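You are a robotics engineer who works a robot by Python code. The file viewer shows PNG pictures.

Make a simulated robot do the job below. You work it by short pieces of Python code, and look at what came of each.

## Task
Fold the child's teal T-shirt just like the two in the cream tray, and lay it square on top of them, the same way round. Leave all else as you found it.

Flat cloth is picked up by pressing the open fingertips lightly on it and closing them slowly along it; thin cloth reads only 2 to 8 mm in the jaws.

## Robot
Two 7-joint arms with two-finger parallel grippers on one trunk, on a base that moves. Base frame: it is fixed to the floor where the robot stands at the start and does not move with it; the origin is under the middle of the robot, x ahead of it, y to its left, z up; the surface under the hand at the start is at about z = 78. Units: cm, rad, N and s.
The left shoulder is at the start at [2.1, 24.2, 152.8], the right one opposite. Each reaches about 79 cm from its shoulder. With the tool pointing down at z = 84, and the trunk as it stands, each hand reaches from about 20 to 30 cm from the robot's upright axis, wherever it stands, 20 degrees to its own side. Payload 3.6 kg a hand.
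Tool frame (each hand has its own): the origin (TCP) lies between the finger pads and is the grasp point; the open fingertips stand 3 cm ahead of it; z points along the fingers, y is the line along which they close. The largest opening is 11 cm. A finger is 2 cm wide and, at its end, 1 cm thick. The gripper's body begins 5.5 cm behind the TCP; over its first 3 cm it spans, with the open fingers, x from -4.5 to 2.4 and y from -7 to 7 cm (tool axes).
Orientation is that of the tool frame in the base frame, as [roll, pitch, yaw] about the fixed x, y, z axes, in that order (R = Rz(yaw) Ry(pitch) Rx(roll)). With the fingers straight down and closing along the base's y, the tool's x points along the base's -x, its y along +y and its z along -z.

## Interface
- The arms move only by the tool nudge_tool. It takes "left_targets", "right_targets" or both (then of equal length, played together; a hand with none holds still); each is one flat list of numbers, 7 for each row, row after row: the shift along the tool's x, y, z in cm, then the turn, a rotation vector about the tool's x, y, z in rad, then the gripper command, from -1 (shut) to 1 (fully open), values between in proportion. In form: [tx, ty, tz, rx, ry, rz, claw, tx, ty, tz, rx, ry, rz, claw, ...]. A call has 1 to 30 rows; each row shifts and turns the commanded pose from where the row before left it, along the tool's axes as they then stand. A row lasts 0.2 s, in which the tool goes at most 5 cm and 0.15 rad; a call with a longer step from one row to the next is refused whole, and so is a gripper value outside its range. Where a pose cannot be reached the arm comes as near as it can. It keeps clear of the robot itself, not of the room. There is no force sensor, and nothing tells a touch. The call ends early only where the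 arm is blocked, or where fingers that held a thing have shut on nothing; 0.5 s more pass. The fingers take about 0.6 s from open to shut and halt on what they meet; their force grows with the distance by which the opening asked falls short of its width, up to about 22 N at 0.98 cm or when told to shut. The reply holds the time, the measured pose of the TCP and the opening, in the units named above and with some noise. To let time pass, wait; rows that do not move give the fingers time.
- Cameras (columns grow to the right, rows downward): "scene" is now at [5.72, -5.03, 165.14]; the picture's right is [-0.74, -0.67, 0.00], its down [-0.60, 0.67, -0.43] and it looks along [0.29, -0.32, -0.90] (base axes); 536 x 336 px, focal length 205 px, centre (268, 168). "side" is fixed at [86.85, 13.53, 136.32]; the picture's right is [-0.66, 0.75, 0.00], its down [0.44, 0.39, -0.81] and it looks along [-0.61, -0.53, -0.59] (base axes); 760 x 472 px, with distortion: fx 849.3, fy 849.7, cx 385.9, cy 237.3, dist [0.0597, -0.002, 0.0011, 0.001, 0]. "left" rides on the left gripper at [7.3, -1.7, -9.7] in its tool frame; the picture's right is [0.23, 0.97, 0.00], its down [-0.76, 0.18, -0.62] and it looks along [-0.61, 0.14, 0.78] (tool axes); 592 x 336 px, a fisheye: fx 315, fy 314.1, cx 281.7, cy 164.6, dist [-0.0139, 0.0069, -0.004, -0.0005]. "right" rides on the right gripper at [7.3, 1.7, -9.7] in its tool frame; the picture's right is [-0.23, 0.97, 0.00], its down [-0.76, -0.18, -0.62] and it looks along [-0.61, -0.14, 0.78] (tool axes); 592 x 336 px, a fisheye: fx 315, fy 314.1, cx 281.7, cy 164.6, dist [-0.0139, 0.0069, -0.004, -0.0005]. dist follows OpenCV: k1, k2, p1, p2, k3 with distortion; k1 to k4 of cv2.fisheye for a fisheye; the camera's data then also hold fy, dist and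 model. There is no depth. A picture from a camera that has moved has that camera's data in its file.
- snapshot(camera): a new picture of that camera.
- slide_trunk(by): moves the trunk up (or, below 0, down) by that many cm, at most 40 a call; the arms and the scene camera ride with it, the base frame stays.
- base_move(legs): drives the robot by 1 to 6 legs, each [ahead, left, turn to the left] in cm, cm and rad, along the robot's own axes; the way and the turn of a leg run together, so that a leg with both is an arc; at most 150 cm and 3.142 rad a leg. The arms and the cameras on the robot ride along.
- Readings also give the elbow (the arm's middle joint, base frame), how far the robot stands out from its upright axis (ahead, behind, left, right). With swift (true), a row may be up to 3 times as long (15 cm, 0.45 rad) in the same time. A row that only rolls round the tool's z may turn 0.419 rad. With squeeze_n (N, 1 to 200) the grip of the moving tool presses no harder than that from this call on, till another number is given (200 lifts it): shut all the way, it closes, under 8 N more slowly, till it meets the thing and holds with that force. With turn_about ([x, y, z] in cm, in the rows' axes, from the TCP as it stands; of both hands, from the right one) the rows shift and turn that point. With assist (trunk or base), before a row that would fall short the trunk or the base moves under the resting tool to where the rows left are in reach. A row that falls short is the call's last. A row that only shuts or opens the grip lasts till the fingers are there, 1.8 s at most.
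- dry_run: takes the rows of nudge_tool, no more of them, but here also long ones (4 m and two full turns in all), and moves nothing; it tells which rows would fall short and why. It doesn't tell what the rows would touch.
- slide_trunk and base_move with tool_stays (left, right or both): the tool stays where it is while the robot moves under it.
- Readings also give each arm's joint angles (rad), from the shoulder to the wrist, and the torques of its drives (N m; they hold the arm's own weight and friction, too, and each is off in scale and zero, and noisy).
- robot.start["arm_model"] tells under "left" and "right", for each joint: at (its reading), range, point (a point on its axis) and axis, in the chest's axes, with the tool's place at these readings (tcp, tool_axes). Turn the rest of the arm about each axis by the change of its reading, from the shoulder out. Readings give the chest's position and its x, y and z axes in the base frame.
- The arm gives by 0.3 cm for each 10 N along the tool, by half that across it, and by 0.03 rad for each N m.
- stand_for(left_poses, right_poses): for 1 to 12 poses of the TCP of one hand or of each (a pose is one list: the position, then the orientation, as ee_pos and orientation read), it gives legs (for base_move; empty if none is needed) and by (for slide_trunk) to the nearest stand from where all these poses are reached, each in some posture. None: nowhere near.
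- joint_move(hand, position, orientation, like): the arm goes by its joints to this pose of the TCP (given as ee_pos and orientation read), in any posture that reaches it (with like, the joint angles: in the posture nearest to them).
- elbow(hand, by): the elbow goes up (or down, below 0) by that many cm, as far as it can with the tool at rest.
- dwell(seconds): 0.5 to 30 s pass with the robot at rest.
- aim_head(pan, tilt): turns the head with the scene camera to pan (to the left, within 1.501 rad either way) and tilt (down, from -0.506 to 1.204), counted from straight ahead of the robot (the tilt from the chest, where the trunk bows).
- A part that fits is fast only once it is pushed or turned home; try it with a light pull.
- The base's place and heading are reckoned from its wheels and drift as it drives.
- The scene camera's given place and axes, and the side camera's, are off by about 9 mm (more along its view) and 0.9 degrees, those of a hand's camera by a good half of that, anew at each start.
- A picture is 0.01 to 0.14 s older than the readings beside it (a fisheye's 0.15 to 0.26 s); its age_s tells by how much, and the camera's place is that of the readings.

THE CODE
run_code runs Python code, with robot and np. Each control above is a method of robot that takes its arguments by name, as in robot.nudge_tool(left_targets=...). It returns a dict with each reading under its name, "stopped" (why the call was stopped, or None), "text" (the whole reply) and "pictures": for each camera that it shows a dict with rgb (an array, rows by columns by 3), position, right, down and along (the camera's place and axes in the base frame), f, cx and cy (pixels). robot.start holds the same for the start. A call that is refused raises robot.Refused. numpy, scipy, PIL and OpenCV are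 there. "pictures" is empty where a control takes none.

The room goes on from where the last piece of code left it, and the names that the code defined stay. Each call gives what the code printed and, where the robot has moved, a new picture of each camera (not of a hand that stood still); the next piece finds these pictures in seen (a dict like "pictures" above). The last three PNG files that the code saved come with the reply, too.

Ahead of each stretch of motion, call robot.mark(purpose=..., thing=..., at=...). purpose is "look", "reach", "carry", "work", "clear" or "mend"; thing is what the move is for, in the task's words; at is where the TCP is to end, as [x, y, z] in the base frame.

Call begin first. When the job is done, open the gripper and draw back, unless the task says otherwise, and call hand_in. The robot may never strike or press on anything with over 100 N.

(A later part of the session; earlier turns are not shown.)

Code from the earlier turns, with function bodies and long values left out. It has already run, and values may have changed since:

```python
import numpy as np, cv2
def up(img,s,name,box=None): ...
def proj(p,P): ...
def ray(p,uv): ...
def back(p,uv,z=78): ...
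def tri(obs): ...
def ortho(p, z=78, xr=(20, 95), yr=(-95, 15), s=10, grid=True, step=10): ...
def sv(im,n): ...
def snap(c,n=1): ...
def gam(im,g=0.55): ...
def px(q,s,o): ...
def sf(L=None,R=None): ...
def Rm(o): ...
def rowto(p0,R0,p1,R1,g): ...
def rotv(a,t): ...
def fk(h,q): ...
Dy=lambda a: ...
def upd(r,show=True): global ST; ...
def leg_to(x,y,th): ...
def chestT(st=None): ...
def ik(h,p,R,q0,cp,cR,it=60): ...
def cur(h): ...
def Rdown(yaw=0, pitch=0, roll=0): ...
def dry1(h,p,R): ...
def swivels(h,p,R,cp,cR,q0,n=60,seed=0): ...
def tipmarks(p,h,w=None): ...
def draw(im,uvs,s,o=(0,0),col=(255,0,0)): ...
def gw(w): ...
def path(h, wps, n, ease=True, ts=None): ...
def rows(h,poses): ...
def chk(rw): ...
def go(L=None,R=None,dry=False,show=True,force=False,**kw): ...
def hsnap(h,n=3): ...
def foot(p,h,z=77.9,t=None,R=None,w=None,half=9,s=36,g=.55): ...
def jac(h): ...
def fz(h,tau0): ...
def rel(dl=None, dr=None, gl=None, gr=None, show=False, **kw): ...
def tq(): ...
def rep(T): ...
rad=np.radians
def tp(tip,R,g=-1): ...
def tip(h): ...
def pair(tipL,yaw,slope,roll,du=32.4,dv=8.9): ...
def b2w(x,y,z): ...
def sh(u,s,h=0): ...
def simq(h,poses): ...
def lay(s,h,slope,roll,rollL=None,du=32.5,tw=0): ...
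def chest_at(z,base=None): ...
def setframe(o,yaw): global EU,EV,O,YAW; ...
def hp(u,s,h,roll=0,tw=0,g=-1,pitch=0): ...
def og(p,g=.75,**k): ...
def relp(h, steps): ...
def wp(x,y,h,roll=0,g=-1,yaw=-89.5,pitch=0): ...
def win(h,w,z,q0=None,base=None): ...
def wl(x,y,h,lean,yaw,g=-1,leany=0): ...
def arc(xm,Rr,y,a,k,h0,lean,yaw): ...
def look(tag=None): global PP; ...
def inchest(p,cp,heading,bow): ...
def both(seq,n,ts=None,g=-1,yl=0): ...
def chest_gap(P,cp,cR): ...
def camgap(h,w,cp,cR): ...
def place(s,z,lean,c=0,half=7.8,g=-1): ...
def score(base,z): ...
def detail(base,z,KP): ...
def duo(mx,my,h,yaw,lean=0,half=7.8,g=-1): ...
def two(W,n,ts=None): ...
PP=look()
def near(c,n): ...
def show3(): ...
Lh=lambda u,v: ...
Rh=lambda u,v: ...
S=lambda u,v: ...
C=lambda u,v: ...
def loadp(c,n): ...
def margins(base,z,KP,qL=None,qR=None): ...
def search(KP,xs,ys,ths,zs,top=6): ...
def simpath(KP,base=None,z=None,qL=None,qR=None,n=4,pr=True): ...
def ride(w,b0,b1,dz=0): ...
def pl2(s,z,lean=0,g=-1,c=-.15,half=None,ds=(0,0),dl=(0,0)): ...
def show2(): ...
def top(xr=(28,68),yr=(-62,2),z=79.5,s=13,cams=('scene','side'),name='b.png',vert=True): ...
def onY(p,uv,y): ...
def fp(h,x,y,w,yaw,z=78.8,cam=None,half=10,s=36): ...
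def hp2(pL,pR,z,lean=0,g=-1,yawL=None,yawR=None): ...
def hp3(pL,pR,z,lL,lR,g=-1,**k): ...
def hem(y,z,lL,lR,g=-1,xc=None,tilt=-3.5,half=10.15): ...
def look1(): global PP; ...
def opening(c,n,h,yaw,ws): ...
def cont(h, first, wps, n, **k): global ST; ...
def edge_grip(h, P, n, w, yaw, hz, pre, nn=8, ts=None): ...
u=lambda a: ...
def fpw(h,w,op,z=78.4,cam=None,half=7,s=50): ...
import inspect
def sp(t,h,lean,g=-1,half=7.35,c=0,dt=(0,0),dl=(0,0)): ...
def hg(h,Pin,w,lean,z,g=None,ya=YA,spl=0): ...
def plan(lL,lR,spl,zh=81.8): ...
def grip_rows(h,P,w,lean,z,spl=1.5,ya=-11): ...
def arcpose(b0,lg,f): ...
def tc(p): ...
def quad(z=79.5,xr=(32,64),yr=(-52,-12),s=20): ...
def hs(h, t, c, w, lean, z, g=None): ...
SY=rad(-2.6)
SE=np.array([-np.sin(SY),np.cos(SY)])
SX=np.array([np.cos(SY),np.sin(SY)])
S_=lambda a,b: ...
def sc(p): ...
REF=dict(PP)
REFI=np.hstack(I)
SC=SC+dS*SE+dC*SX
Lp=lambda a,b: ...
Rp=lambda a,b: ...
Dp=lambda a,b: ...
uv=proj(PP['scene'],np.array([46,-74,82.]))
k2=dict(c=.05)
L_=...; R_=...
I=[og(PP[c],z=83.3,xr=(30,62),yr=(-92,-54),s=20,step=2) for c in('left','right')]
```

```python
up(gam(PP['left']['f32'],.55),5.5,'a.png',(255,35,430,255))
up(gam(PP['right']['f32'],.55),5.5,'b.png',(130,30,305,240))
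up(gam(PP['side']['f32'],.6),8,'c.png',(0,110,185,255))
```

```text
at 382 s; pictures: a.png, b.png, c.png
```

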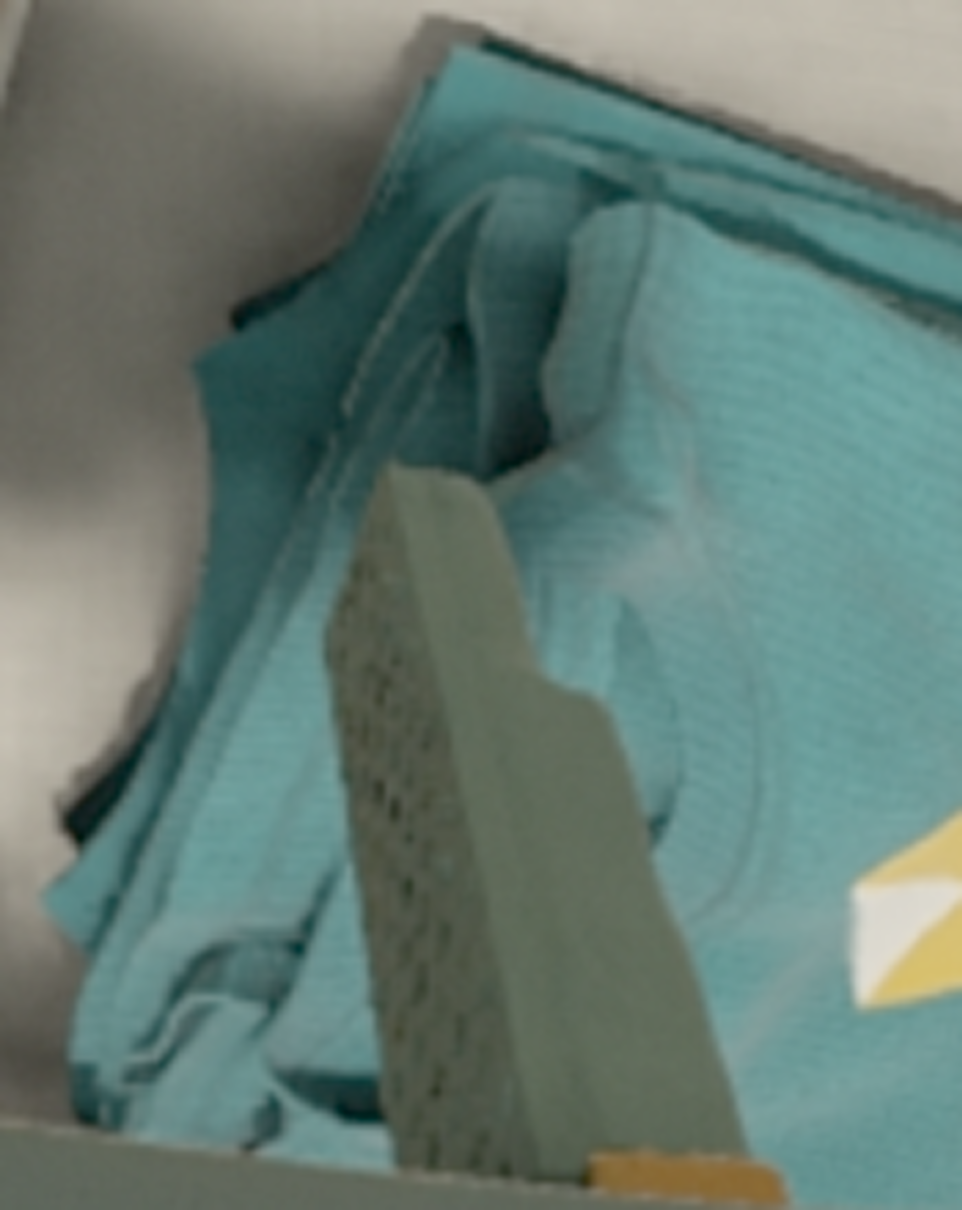

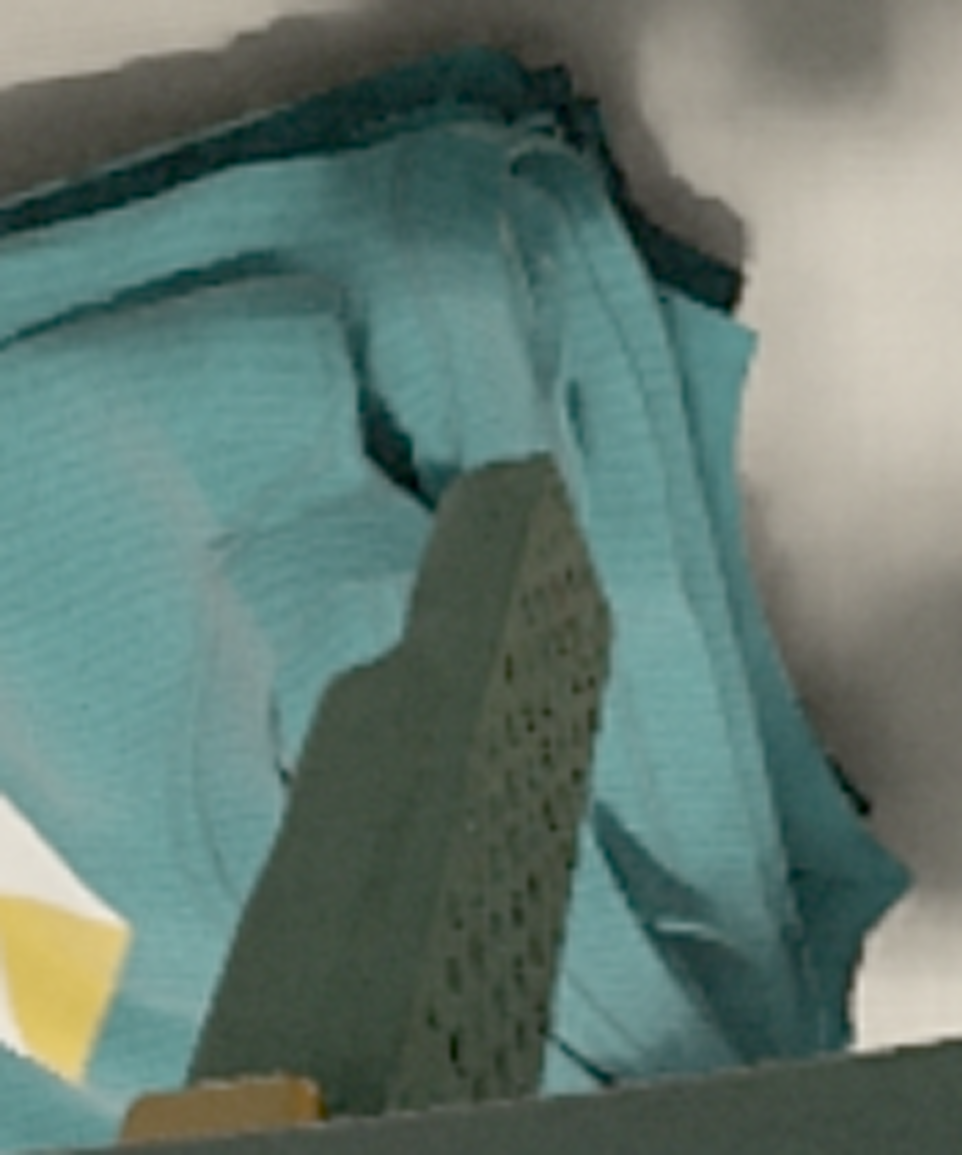

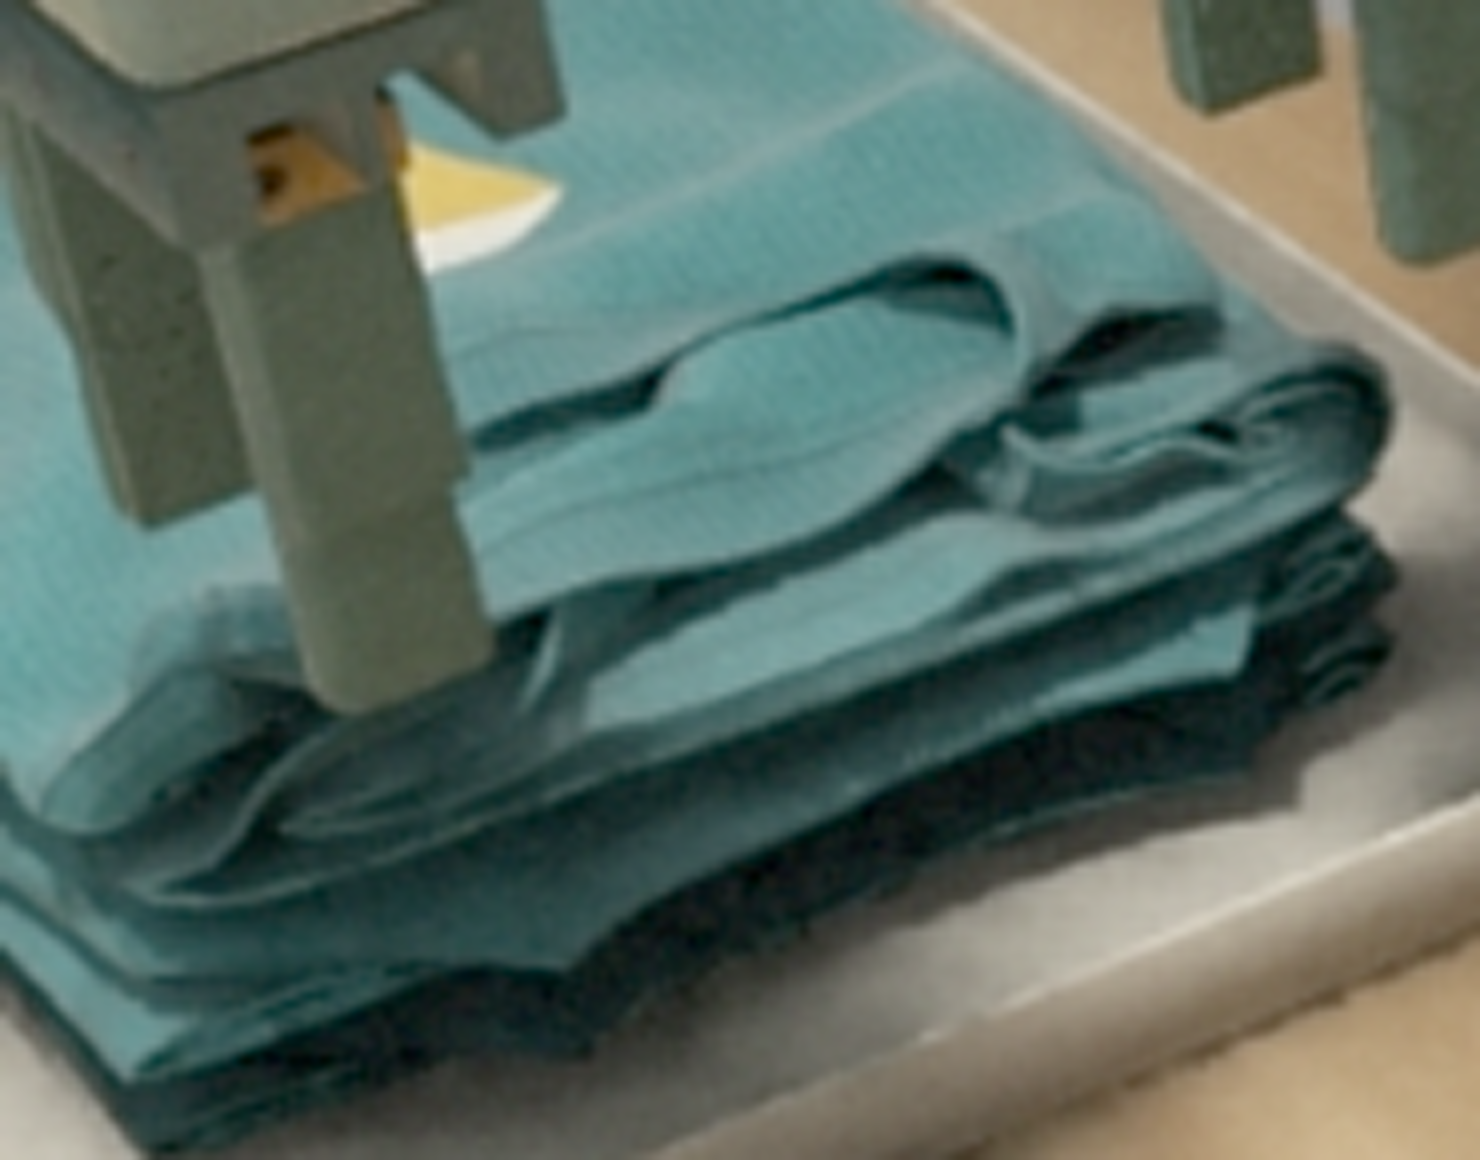

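```python
Lp=lambda a,b:(PP['left'],(255+a/5.5-.41,35+b/5.5-.41));Rp=lambda a,b:(PP['right'],(130+a/5.5-.41,30+b/5.5-.41));Dp=lambda a,b:(PP['side'],(a/8-.44,110+b/8-.44))
L2=lambda a,b:(PP['left'],(a/2-.25,b/2-.25));R2=lambda a,b:(PP['right'],(a/2-.25,(b-672)/2-.25))
for nm,o in dict(kC=[L2(865,393),R2(253,1057)],kTop=[L2(820,393),R2(307,1069)],kBot=[L2(931,432),R2(164,1061)],kNear=[L2(822,436),R2(230,1000)],kFar=[L2(920,338),R2(290,1126)],
  sNeckN=[Lp(45,900),Rp(757,332)],sNeckF=[Lp(193,362),Rp(912,880)],
  sNeckN_side=[Rp(757,332),Dp(1240,672)],sNeckF_side=[Lp(193,362),Dp(565,968)],
  shN=[Rp(335,315),Dp(1218,308)],shF=[Lp(600,215),Dp(50,815)],hemN=[Rp(560,150),Dp(1385,410)],hemF=[Lp(510,130),Dp(130,895)],
  cuff=[Lp(135,1060),Dp(1100,465)],neckN=[Lp(265,1050),Dp(985,425)],collarN=[Rp(275,715),Dp(940,258)],
  foldN=[R2(30,930),(PP['side'],(78,84))]).items():
    X,e=tri(o);print(nm,sc(X),e)
for nm,o,zs in[('sampleF',L2(1040,245),(81,81.5,82)),('newF top',L2(1069,290),(84,84.5,85)),('newN top',R2(29,930),(84,84.5,85)),('newN low',R2(68,888),(82.5,83)),('fold mid',L2(985,415),(84,85))]:
    print(nm,[sc(back(o[0],o[1],z)) for z in zs])
```

```text
kC (8.92, 0.07, 84.08) [array([-0.2, -0.2]), array([-0.2,  0.1])]
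kTop (12.27, 0.49, 84.87) [array([-0.6, -0.4]), array([-0.6,  0.4])]
kBot (3.98, -1.13, 85.07) [array([-0.6, -0.5]), array([-0.6,  0.5])]
kNear (9.52, -3.18, 83.9) [array([-0.5, -0.3]), array([-0.5,  0.3])]
kFar (8.91, 4.24, 84.86) [array([-1. , -0.7]), array([-0.8,  0.6])]
sNeckN (23.82, -5.51, 80.94) [array([-1.4, -0.4]), array([-1.8,  0.4])]
sNeckF (23.84, 5.02, 80.84) [array([-1.4, -0.4]), array([-1.1,  0.3])]
sNeckN_side (23.48, -5.06, 81.28) [array([-5.1,  8.5]), array([6.3, 2.3])]
sNeckF_side (24.16, 6.28, 82.74) [array([ 1. , -4.1]), array([ 2.1, -1.9])]
shN (19.31, -7.93, 84.45) [array([-5.3,  8.6]), array([5.3, 2.7])]
shF (21.22, 10.76, 86.13) [array([ 3.5, -8.3]), array([ 4.7, -2.7])]
hemN (22.31, -8.86, 83.6) [array([-6.2, 10.9]), array([6.8, 2.3])]
hemF (22.04, 10.72, 85.02) [array([ 1.3, -2.7]), array([ 1.7, -0.8])]
cuff (22.99, -3.19, 86.01) [array([-0.3, -2.9]), array([ 0.6, -2. ])]
neckN (21.26, -2.48, 86.22) [array([-0.3, -2.7]), array([ 0.5, -1.8])]
collarN (17.78, -4.09, 86.48) [array([-1.6,  2.3]), array([1.4, 1.2])]
foldN (-0.92, -9.78, 84.94) [array([-4.4,  4.8]), array([3. , 4.5])]
sampleF [(-0.29, 8.86, 81.0), (0.4, 9.02, 81.5), (1.08, 9.17, 82.0)]
newF top [(-0.56, 8.2, 84.0), (0.25, 8.41, 84.5), (1.06, 8.61, 85.0)]
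newN top [(-1.28, -9.79, 84.0), (-0.45, -9.93, 84.5), (0.37, -10.08, 85.0)]
newN low [(1.72, -10.52, 82.5), (2.41, -10.64, 83.0)]
fold mid [(-1.14, -0.63, 84.0), (0.5, 0.27, 85.0)]
at 382 s; pictures: none, as the robot has not moved
```

```python
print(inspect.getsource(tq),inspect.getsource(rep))
def sp1(h,s,c,z,lean=0,g=-1,spl=0):
    P=SC+s*SE+c*SX
    return tp([P[0],P[1],z],rotv([0,0,1],SY)@rotv([0,1,0],rad(spl if h=='left' else -spl))@rotv([1,0,0],rad(lean))@Rdown(rad(180 if h=='left' else 0)),g)
robot.mark(purpose='work',thing="teal T-shirt (smooth the top layer to the collar)",at=[39.2,-64,85.6])
L_=path('left',[sp1('left',20,7.3,87.6,-3),sp1('left',19,7.2,84.8,-3),sp1('left',19,7.2,82.55,-3)],8)
R_=path('right',[sp1('right',19.2,-6.9,87.8,-3),sp1('right',18.2,-6.7,85,-3),sp1('right',18.2,-6.7,82.6,-3)],8)
L_=cont('left',L_,[sp1('left',20.3,7.1,82.5,-3)],5);R_=cont('right',R_,[sp1('right',20.6,-7.6,82.55,-3)],5)
L_=cont('left',L_,[sp1('left',20.5,7.1,85,-3),sp1('left',20,7.5,90,-3,gw(2))],5);R_=cont('right',R_,[sp1('right',20.8,-7.7,85,-3),sp1('right',20,-7.9,90,-3,gw(2))],5)
r=go(L_,R_)
if r:
    look();show3()
    I=[og(PP[c],z=83.6,xr=(30,62),yr=(-92,-54),s=20,step=2) for c in('left','right')];sv(np.vstack([REFI,np.hstack(I)]),'b.png')
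```

```text
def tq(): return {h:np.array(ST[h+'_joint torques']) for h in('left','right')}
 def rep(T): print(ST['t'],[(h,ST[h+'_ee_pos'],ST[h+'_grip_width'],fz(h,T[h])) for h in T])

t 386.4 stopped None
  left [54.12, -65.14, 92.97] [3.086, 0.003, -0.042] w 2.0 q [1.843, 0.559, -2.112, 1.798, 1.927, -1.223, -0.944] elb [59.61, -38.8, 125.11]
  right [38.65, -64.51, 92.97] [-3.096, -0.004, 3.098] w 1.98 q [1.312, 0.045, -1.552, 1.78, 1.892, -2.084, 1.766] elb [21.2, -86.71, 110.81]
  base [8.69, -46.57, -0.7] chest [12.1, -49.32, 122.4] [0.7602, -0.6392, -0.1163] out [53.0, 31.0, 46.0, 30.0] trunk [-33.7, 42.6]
at 386 s; pictures: scene, right, left, side, c.png, a.png, b.png
```

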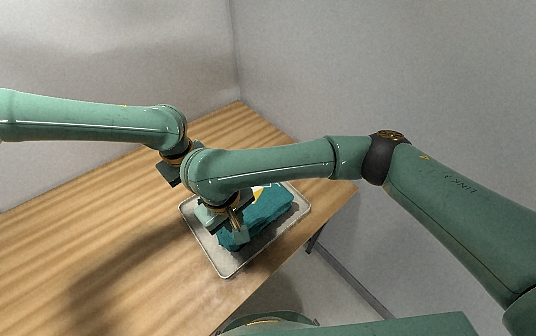

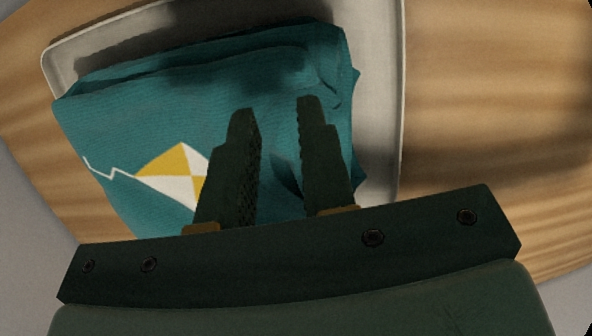

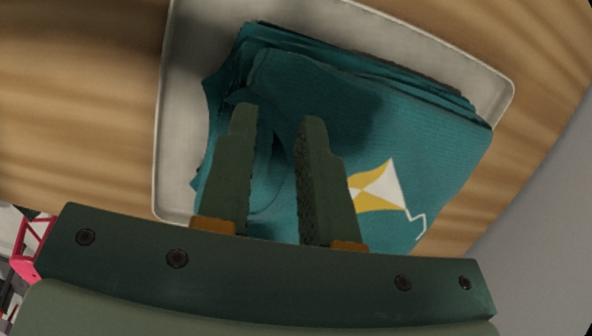

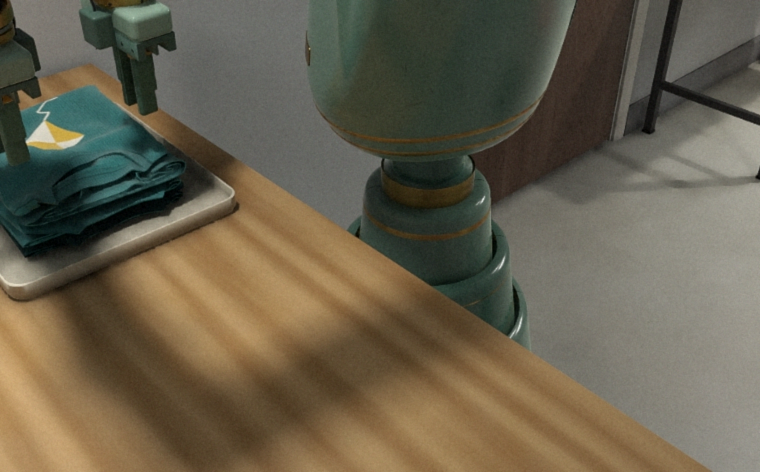

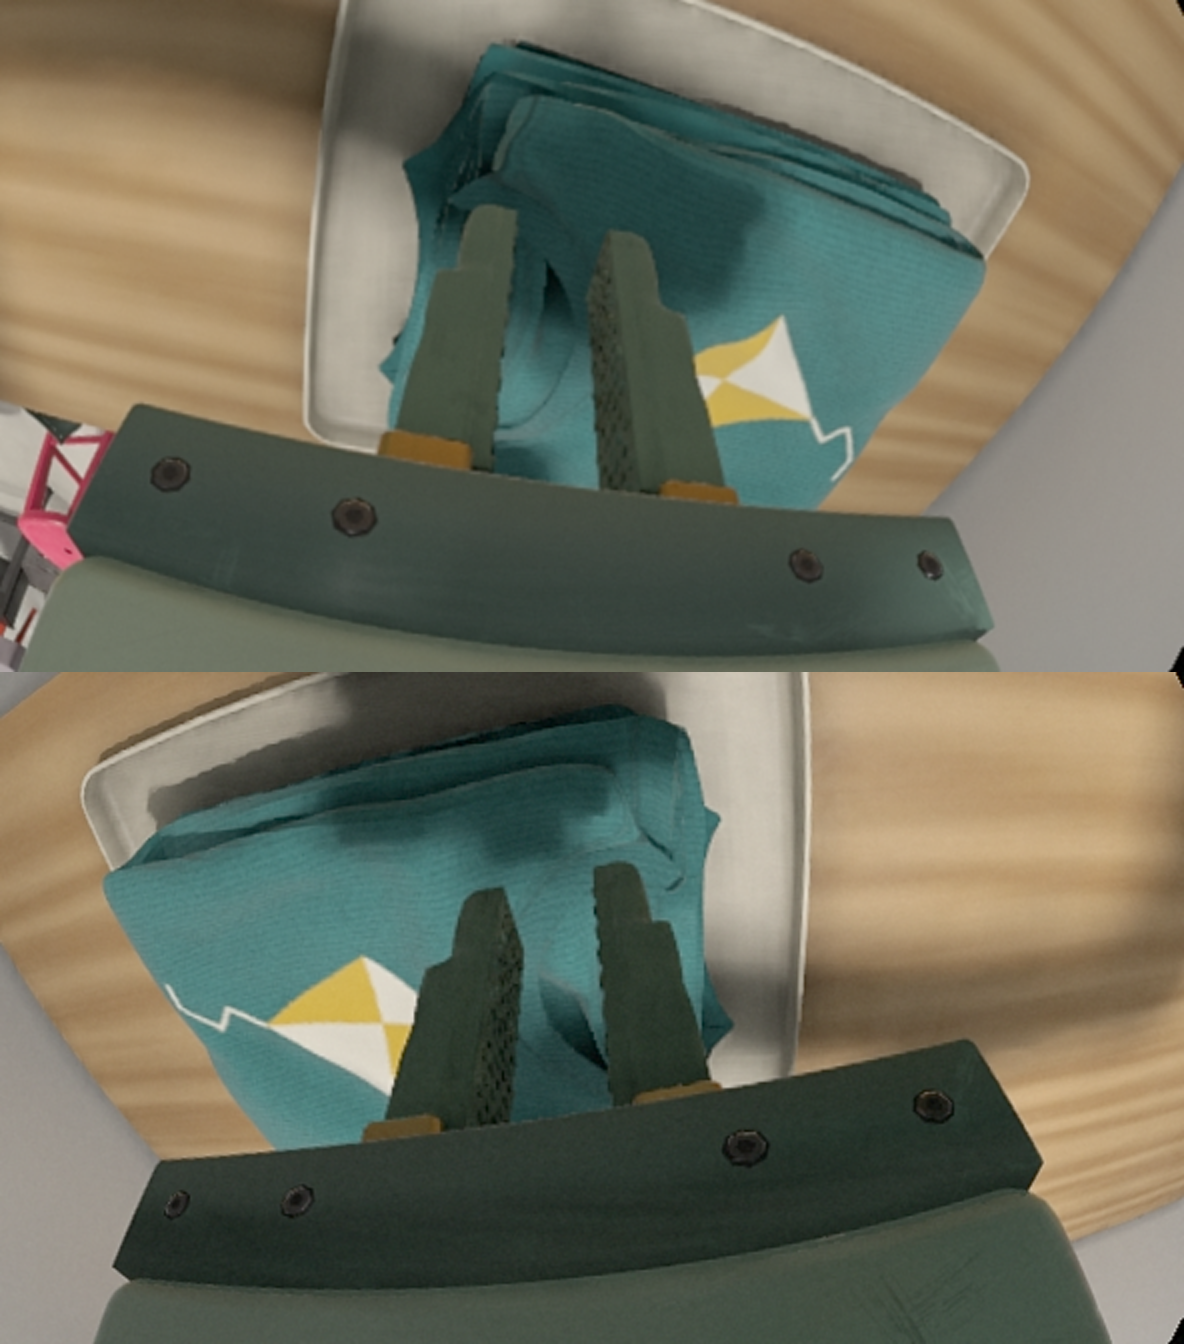

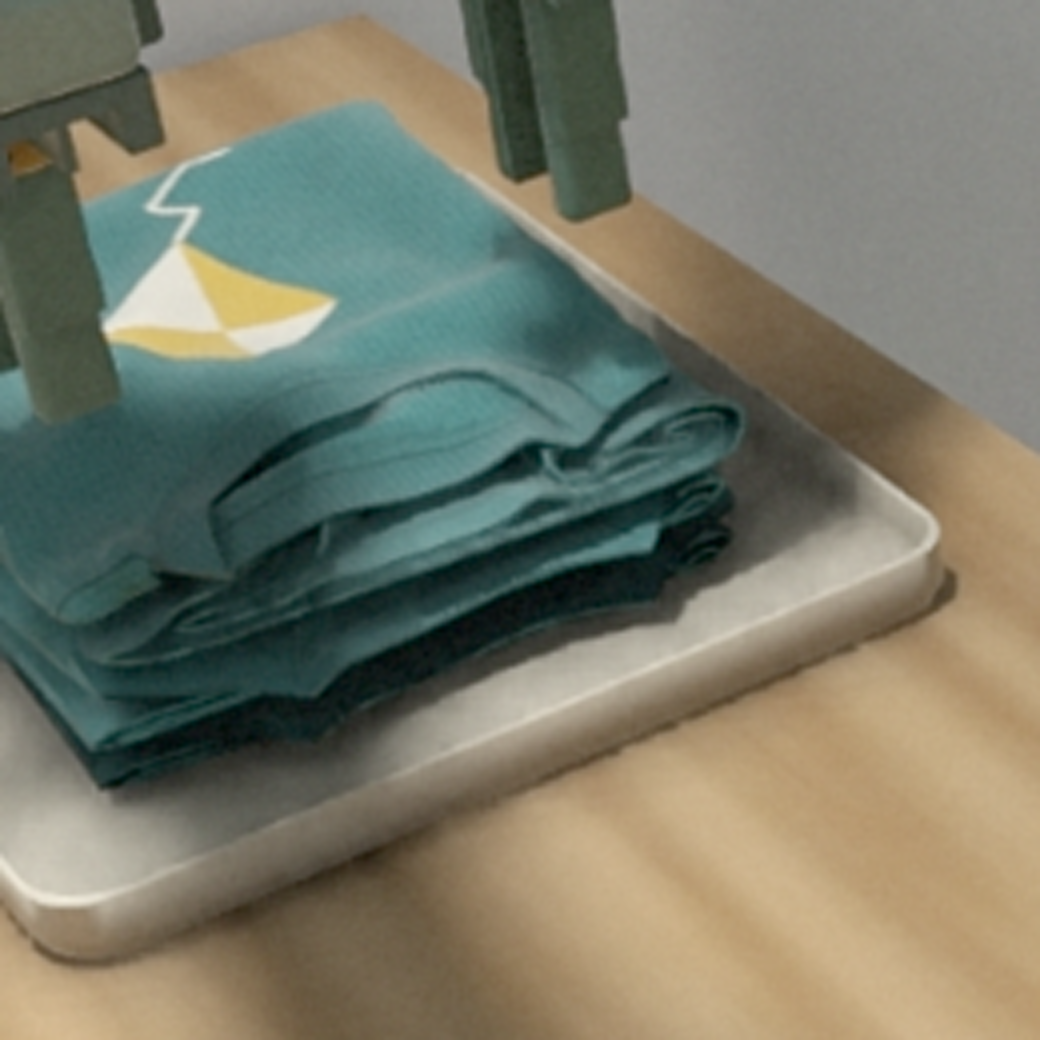

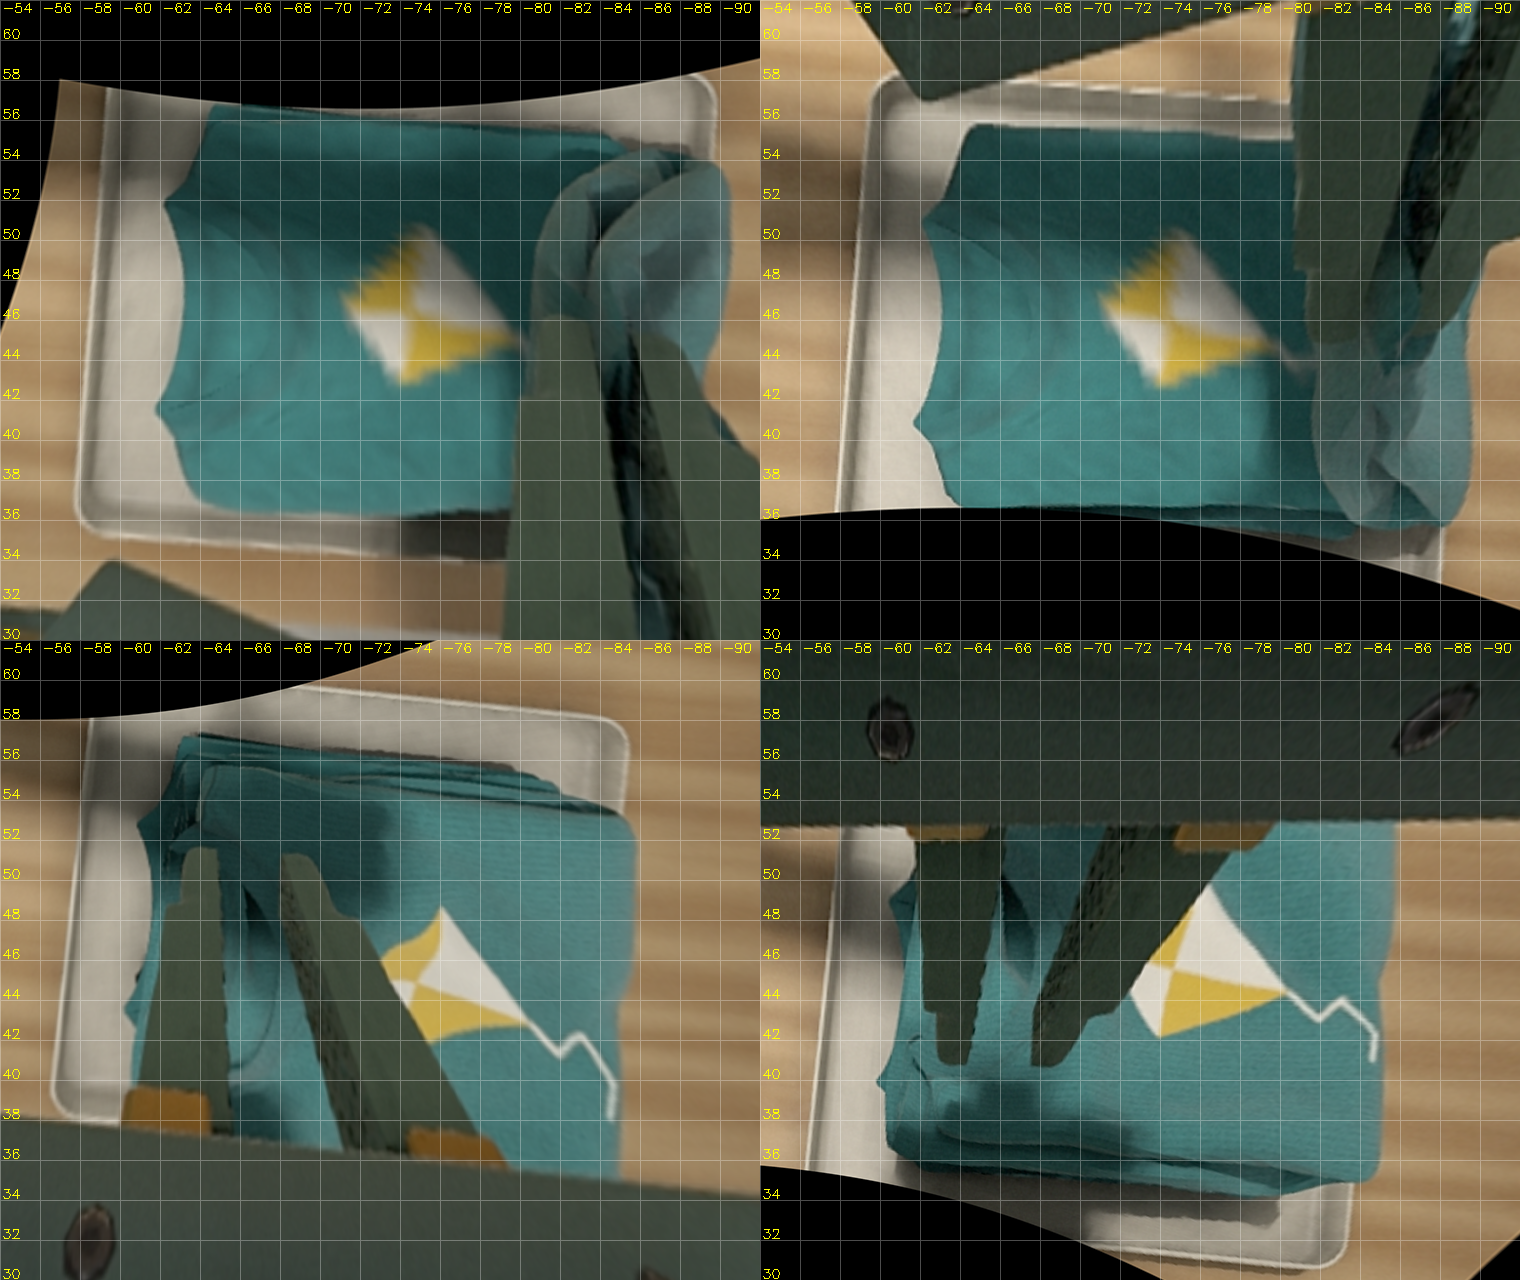

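```python
nF,_=tri([L2(403,163),R2(733,1024)]);nN,_=tri([L2(379,369),R2(721,817)])
print(sc(nF),sc(nN))
def frame(nF,nN):
    m=(nF+nN)[:2]/2;x=(nF-nN)[:2];x/=np.linalg.norm(x);return m,x,np.array([-x[1],x[0]])
rF,_=tri([(REF['left'],(113/2,119/2)),(REF['right'],(984/2,(953-672)/2))]);rN,_=tri([(REF['left'],(140/2,303/2)),(REF['right'],(1008/2,(767-672)/2))])
def rel_(p,F): m,x,e=F;d=p[:2]-m;return (round(float(d@e),2),round(float(d@x),2),round(float(p[2]),2))
F1=frame(nF,nN);F0=frame(rF,rN);print('axis',np.degrees(np.arctan2(F1[1][1],F1[1][0])),np.degrees(np.arctan2(F0[1][1],F0[1][0])),F1[0]-F0[0])
for nm,o,o0 in[('kC',[L2(722,380),R2(385,1023)],[(372,209),(750,206)]),('kBot',[L2(812,418),R2(269,1024)],[(487,233),(640,188)]),('kNear',[L2(708,427),R2(363,956)],[(364,270),(752,142)]),('kFar',[L2(782,316),R2(397,1098)],[(386,126),(746,280)])]:
    print(nm,rel_(tri(o)[0],F1),rel_(tri([(REF['left'],np.array(o0[0])/2),(REF['right'],np.array(o0[1])/2)])[0],F0))
print('tail',[rel_(tri(o)[0],F1) for o in([L2(821,440),R2(220,1029)],[L2(848,429),R2(227,1010)],[L2(849,465),R2(181,1008)])])
for nm,o,zs in[('sampleF',L2(950,222),(81,81.5,82)),('newF top',L2(986,268),(84,84.5,85)),('newF low',L2(962,232),(82.3,82.8)),('newN top',R2(104,883),(84,84.5,85)),('newN low',R2(155,835),(82.3,82.8)),('fold mid',L2(890,405),(83.5,84.5)),
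   ('neckF',L2(447,204),(83.5,84)),('neckN',R2(683,880),(83.5,84)),('shF',L2(520,100),(83.5,84.2)),('shN',R2(608,768),(83.5,84.2)),('hemN',R2(685,730),(82.5,83.2)),('hemF',L2(487,85),(82.5,83)),('s.hemF',L2(492,45),(80.5,81))]:
    print(nm,[rel_(back(o[0],o[1],z),F1) for z in zs])
up(gam(PP['side']['f32'],.6),5,'a.png',(0,70,250,305))
```

```text
(24.97, 4.7, 80.78) (25.21, -5.82, 81.09)
axis -3.9101547749083108 -2.1101555918617083 [-0.03420884  1.71689937]
kC (-14.41, 0.04, 84.05) (-12.71, 0.47, 81.58)
kBot (-19.66, -1.06, 84.48) (-18.41, -0.74, 81.64)
kNear (-14.71, -2.98, 83.75) (-12.38, -3.03, 81.78)
kFar (-15.28, 4.05, 84.45) (-13.12, 4.89, 81.64)
tail [(-20.98, -2.01, 85.27), (-22.26, -1.72, 84.07), (-23.11, -3.22, 85.3)]
sampleF [(-23.93, 8.93, 81.0), (-23.43, 9.09, 81.5), (-22.93, 9.25, 82.0)]
newF top [(-24.46, 8.52, 84.0), (-23.86, 8.72, 84.5), (-23.26, 8.91, 85.0)]
newF low [(-23.64, 9.11, 82.3), (-23.11, 9.27, 82.8)]
newN top [(-24.75, -9.45, 84.0), (-24.17, -9.58, 84.5), (-23.59, -9.72, 85.0)]
newN low [(-22.23, -10.17, 82.3), (-21.76, -10.28, 82.8)]
fold mid [(-25.0, -0.49, 83.5), (-23.81, 0.37, 84.5)]
neckF [(-2.1, 5.33, 83.5), (-2.1, 5.61, 84.0)]
neckN [(-1.72, -4.11, 83.5), (-1.74, -4.38, 84.0)]
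shF [(-3.69, 9.49, 83.5), (-3.64, 9.72, 84.2)]
shN [(-3.59, -8.52, 83.5), (-3.57, -8.74, 84.2)]
hemN [(-0.93, -9.15, 82.5), (-0.99, -9.33, 83.2)]
hemF [(-2.59, 9.45, 82.5), (-2.59, 9.61, 83.0)]
s.hemF [(-2.47, 10.34, 80.5), (-2.46, 10.46, 81.0)]
at 386 s; pictures: a.png
```

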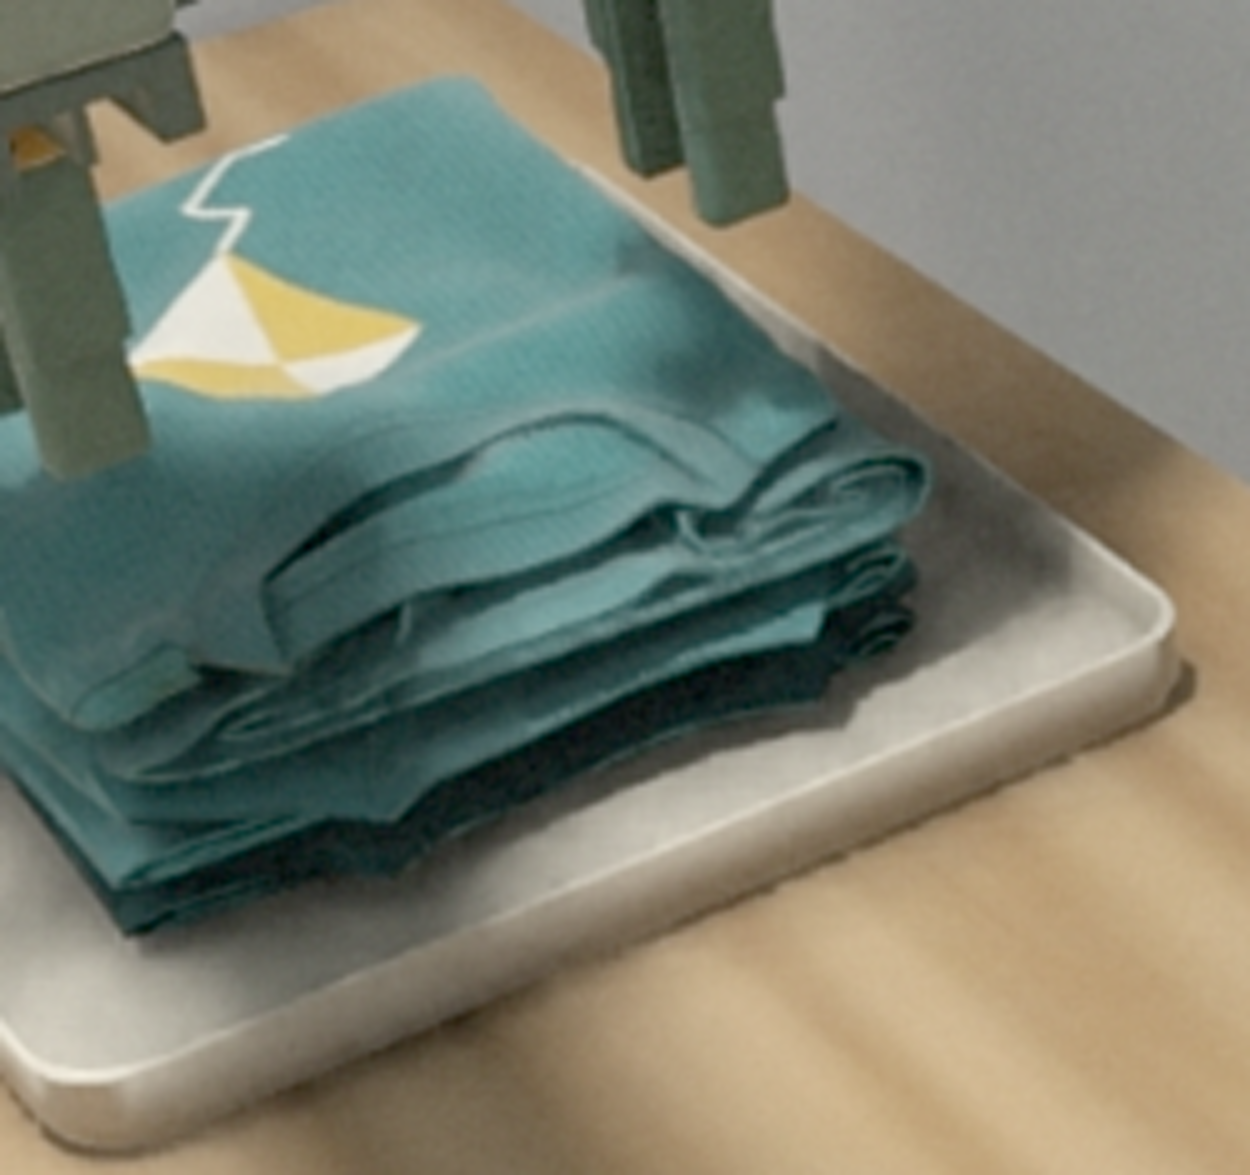

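```python
D5=lambda a,b:(PP['side'],(a/5-.4,70+b/5-.4))
# side-camera bias from points known in the hand cameras
known=[(nF,(398,820)),(nN,(815,641)),(tri([L2(722,380),R2(385,1023)])[0],(277,360)),(tri([L2(812,418),R2(269,1024)])[0],(226,253)),(tri([L2(708,427),R2(363,956)])[0],(421,325))]
bs=np.array([proj(PP['side'],X)-np.array(D5(*uv)[1]) for X,uv in known]);print(bs.round(1));bias=bs.mean(0)
Db=lambda a,b:(PP['side'],np.array(D5(a,b)[1])+bias)
for nm,o in dict(neckF=[L2(447,204),Db(283,672)],neckN=[R2(683,880),Db(727,512)],shN=[R2(608,768),Db(835,422)],shF=[L2(520,100),Db(80,715)],hemN=[R2(685,730),Db(928,480)],
    collarMid=[R2(540,978),Db(470,445)],collarFar=[R2(603,1068),Db(265,578)],foldN=[R2(104,883),Db(465,76)]).items():
    X,e=tri(o);print(nm,rel_(X,F1),e)
up(gam(PP['right']['f32'],.5),5,'b.png',(200,10,380,235));up(gam(PP['left']['f32'],.5),5,'c.png',(180,15,360,245))
```

```text
[[14.1  6.6]
 [12.6  2.5]
 [10.9  8. ]
 [ 7.5  7.9]
 [ 4.4  7.5]]
neckF (-2.11, 6.2, 84.43) [array([ 1. , -4.8]), array([ 2.1, -2.2])]
neckN (-1.76, -4.2, 83.75) [array([-0.3,  0.6]), array([0.4, 0.1])]
shN (-3.66, -8.43, 83.55) [array([-0.9,  1.7]), array([1.1, 0.2])]
shF (-3.66, 10.02, 84.3) [array([ 1.3, -3.9]), array([ 2.1, -1.4])]
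hemN (-1.02, -9.13, 82.81) [array([-0.8,  1.5]), array([1. , 0.1])]
collarMid (-7.46, -1.18, 84.28) [array([-1.1,  1.9]), array([1.3, 0.7])]
collarFar (-6.13, 4.58, 83.72) [array([-2. ,  3.4]), array([2.8, 1.7])]
foldN (-22.96, -9.9, 85.37) [array([ 1. , -1.4]), array([-0.8, -0.7])]
at 386 s; pictures: b.png, c.png
```

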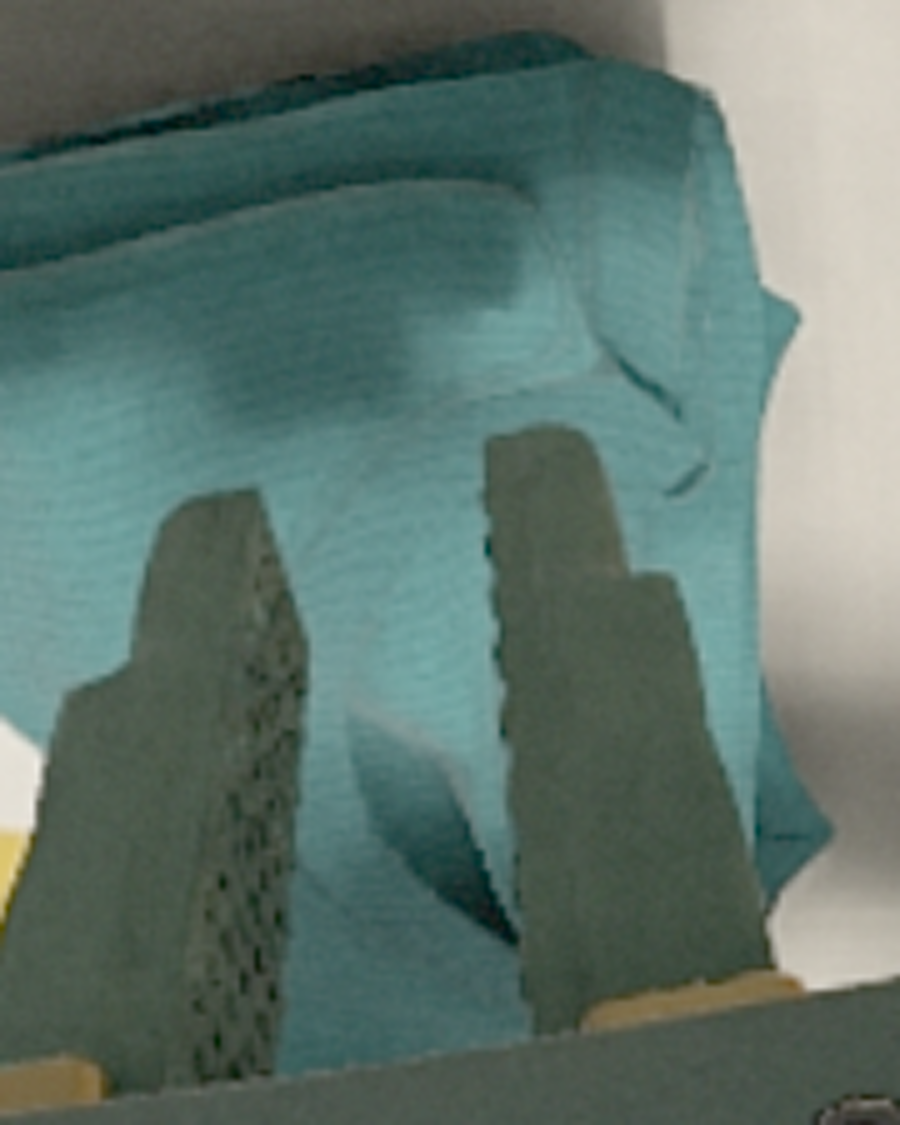

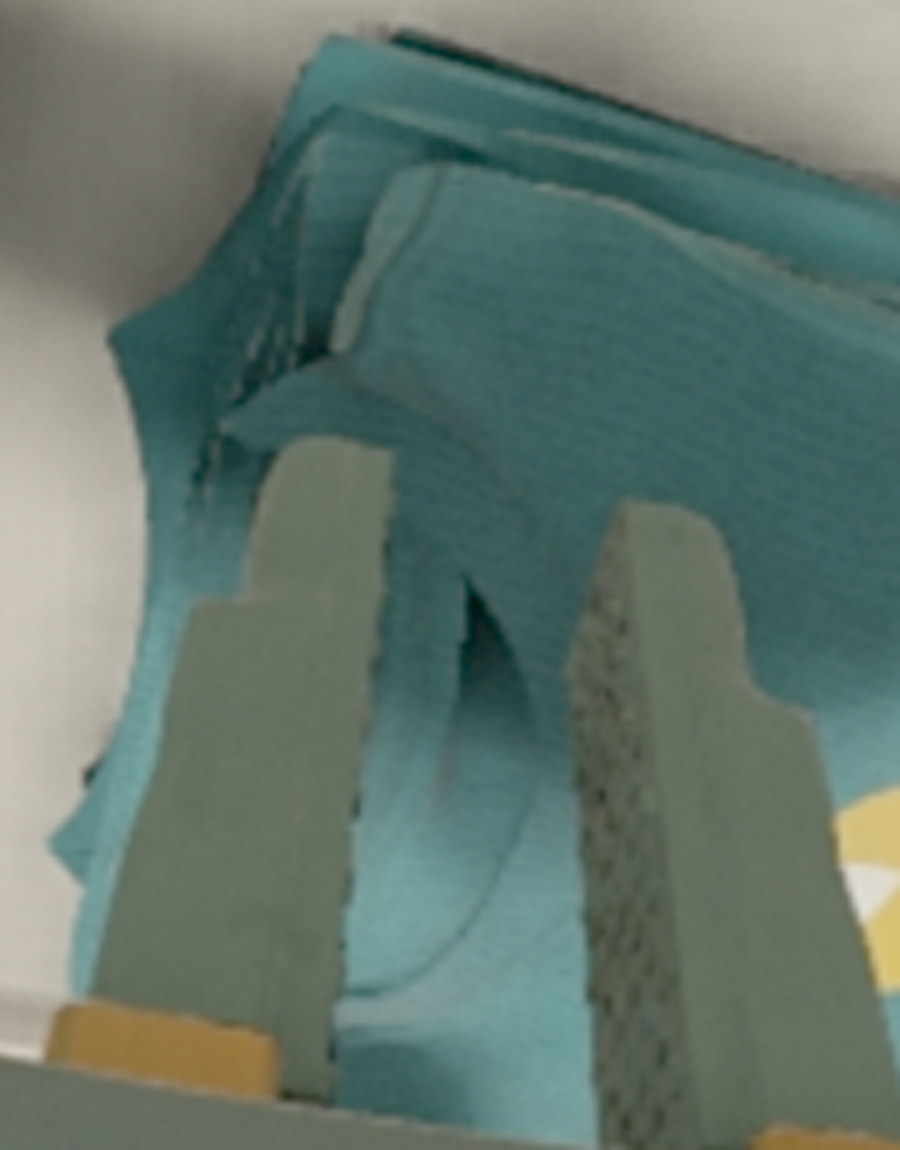

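```python
robot.mark(purpose='clear',thing="teal T-shirt",at=[39.5,-54,106])
L_=path('left',[sp1('left',22,8.5,97,0,gw(7)),sp1('left',30,10,103,6,1)],8)
R_=path('right',[sp1('right',22,-7.5,97,0,gw(7)),sp1('right',29,-6.5,103,6,1)],8)
r=go(L_,R_)
if r:
    look();show3()
    I=[og(PP[c],z=83.3,xr=(30,62),yr=(-92,-54),s=20,step=2) for c in('left','right','side','scene')];sv(np.vstack([np.hstack(I[:2]),np.hstack(I[2:])]),'b.png')
```

```text
t 388.5 stopped None
  left [56.98, -55.96, 106.02] [-3.037, 0.0, -0.051] w 10.99 q [2.229, 0.785, -2.168, 1.974, 2.349, -1.625, -0.979] elb [58.4, -30.11, 133.09]
  right [40.52, -56.17, 105.9] [3.04, -0.002, 3.096] w 10.96 q [1.567, -0.161, -1.393, 1.703, 2.224, -2.082, 1.904] elb [26.1, -82.5, 119.09]
  base [8.69, -46.58, -0.7] chest [12.09, -49.35, 122.41] [0.7602, -0.6392, -0.1164] out [51.0, 31.0, 52.0, 30.0] trunk [-33.7, 42.6]
at 389 s; pictures: scene, right, left, side, c.png, a.png, b.png
```

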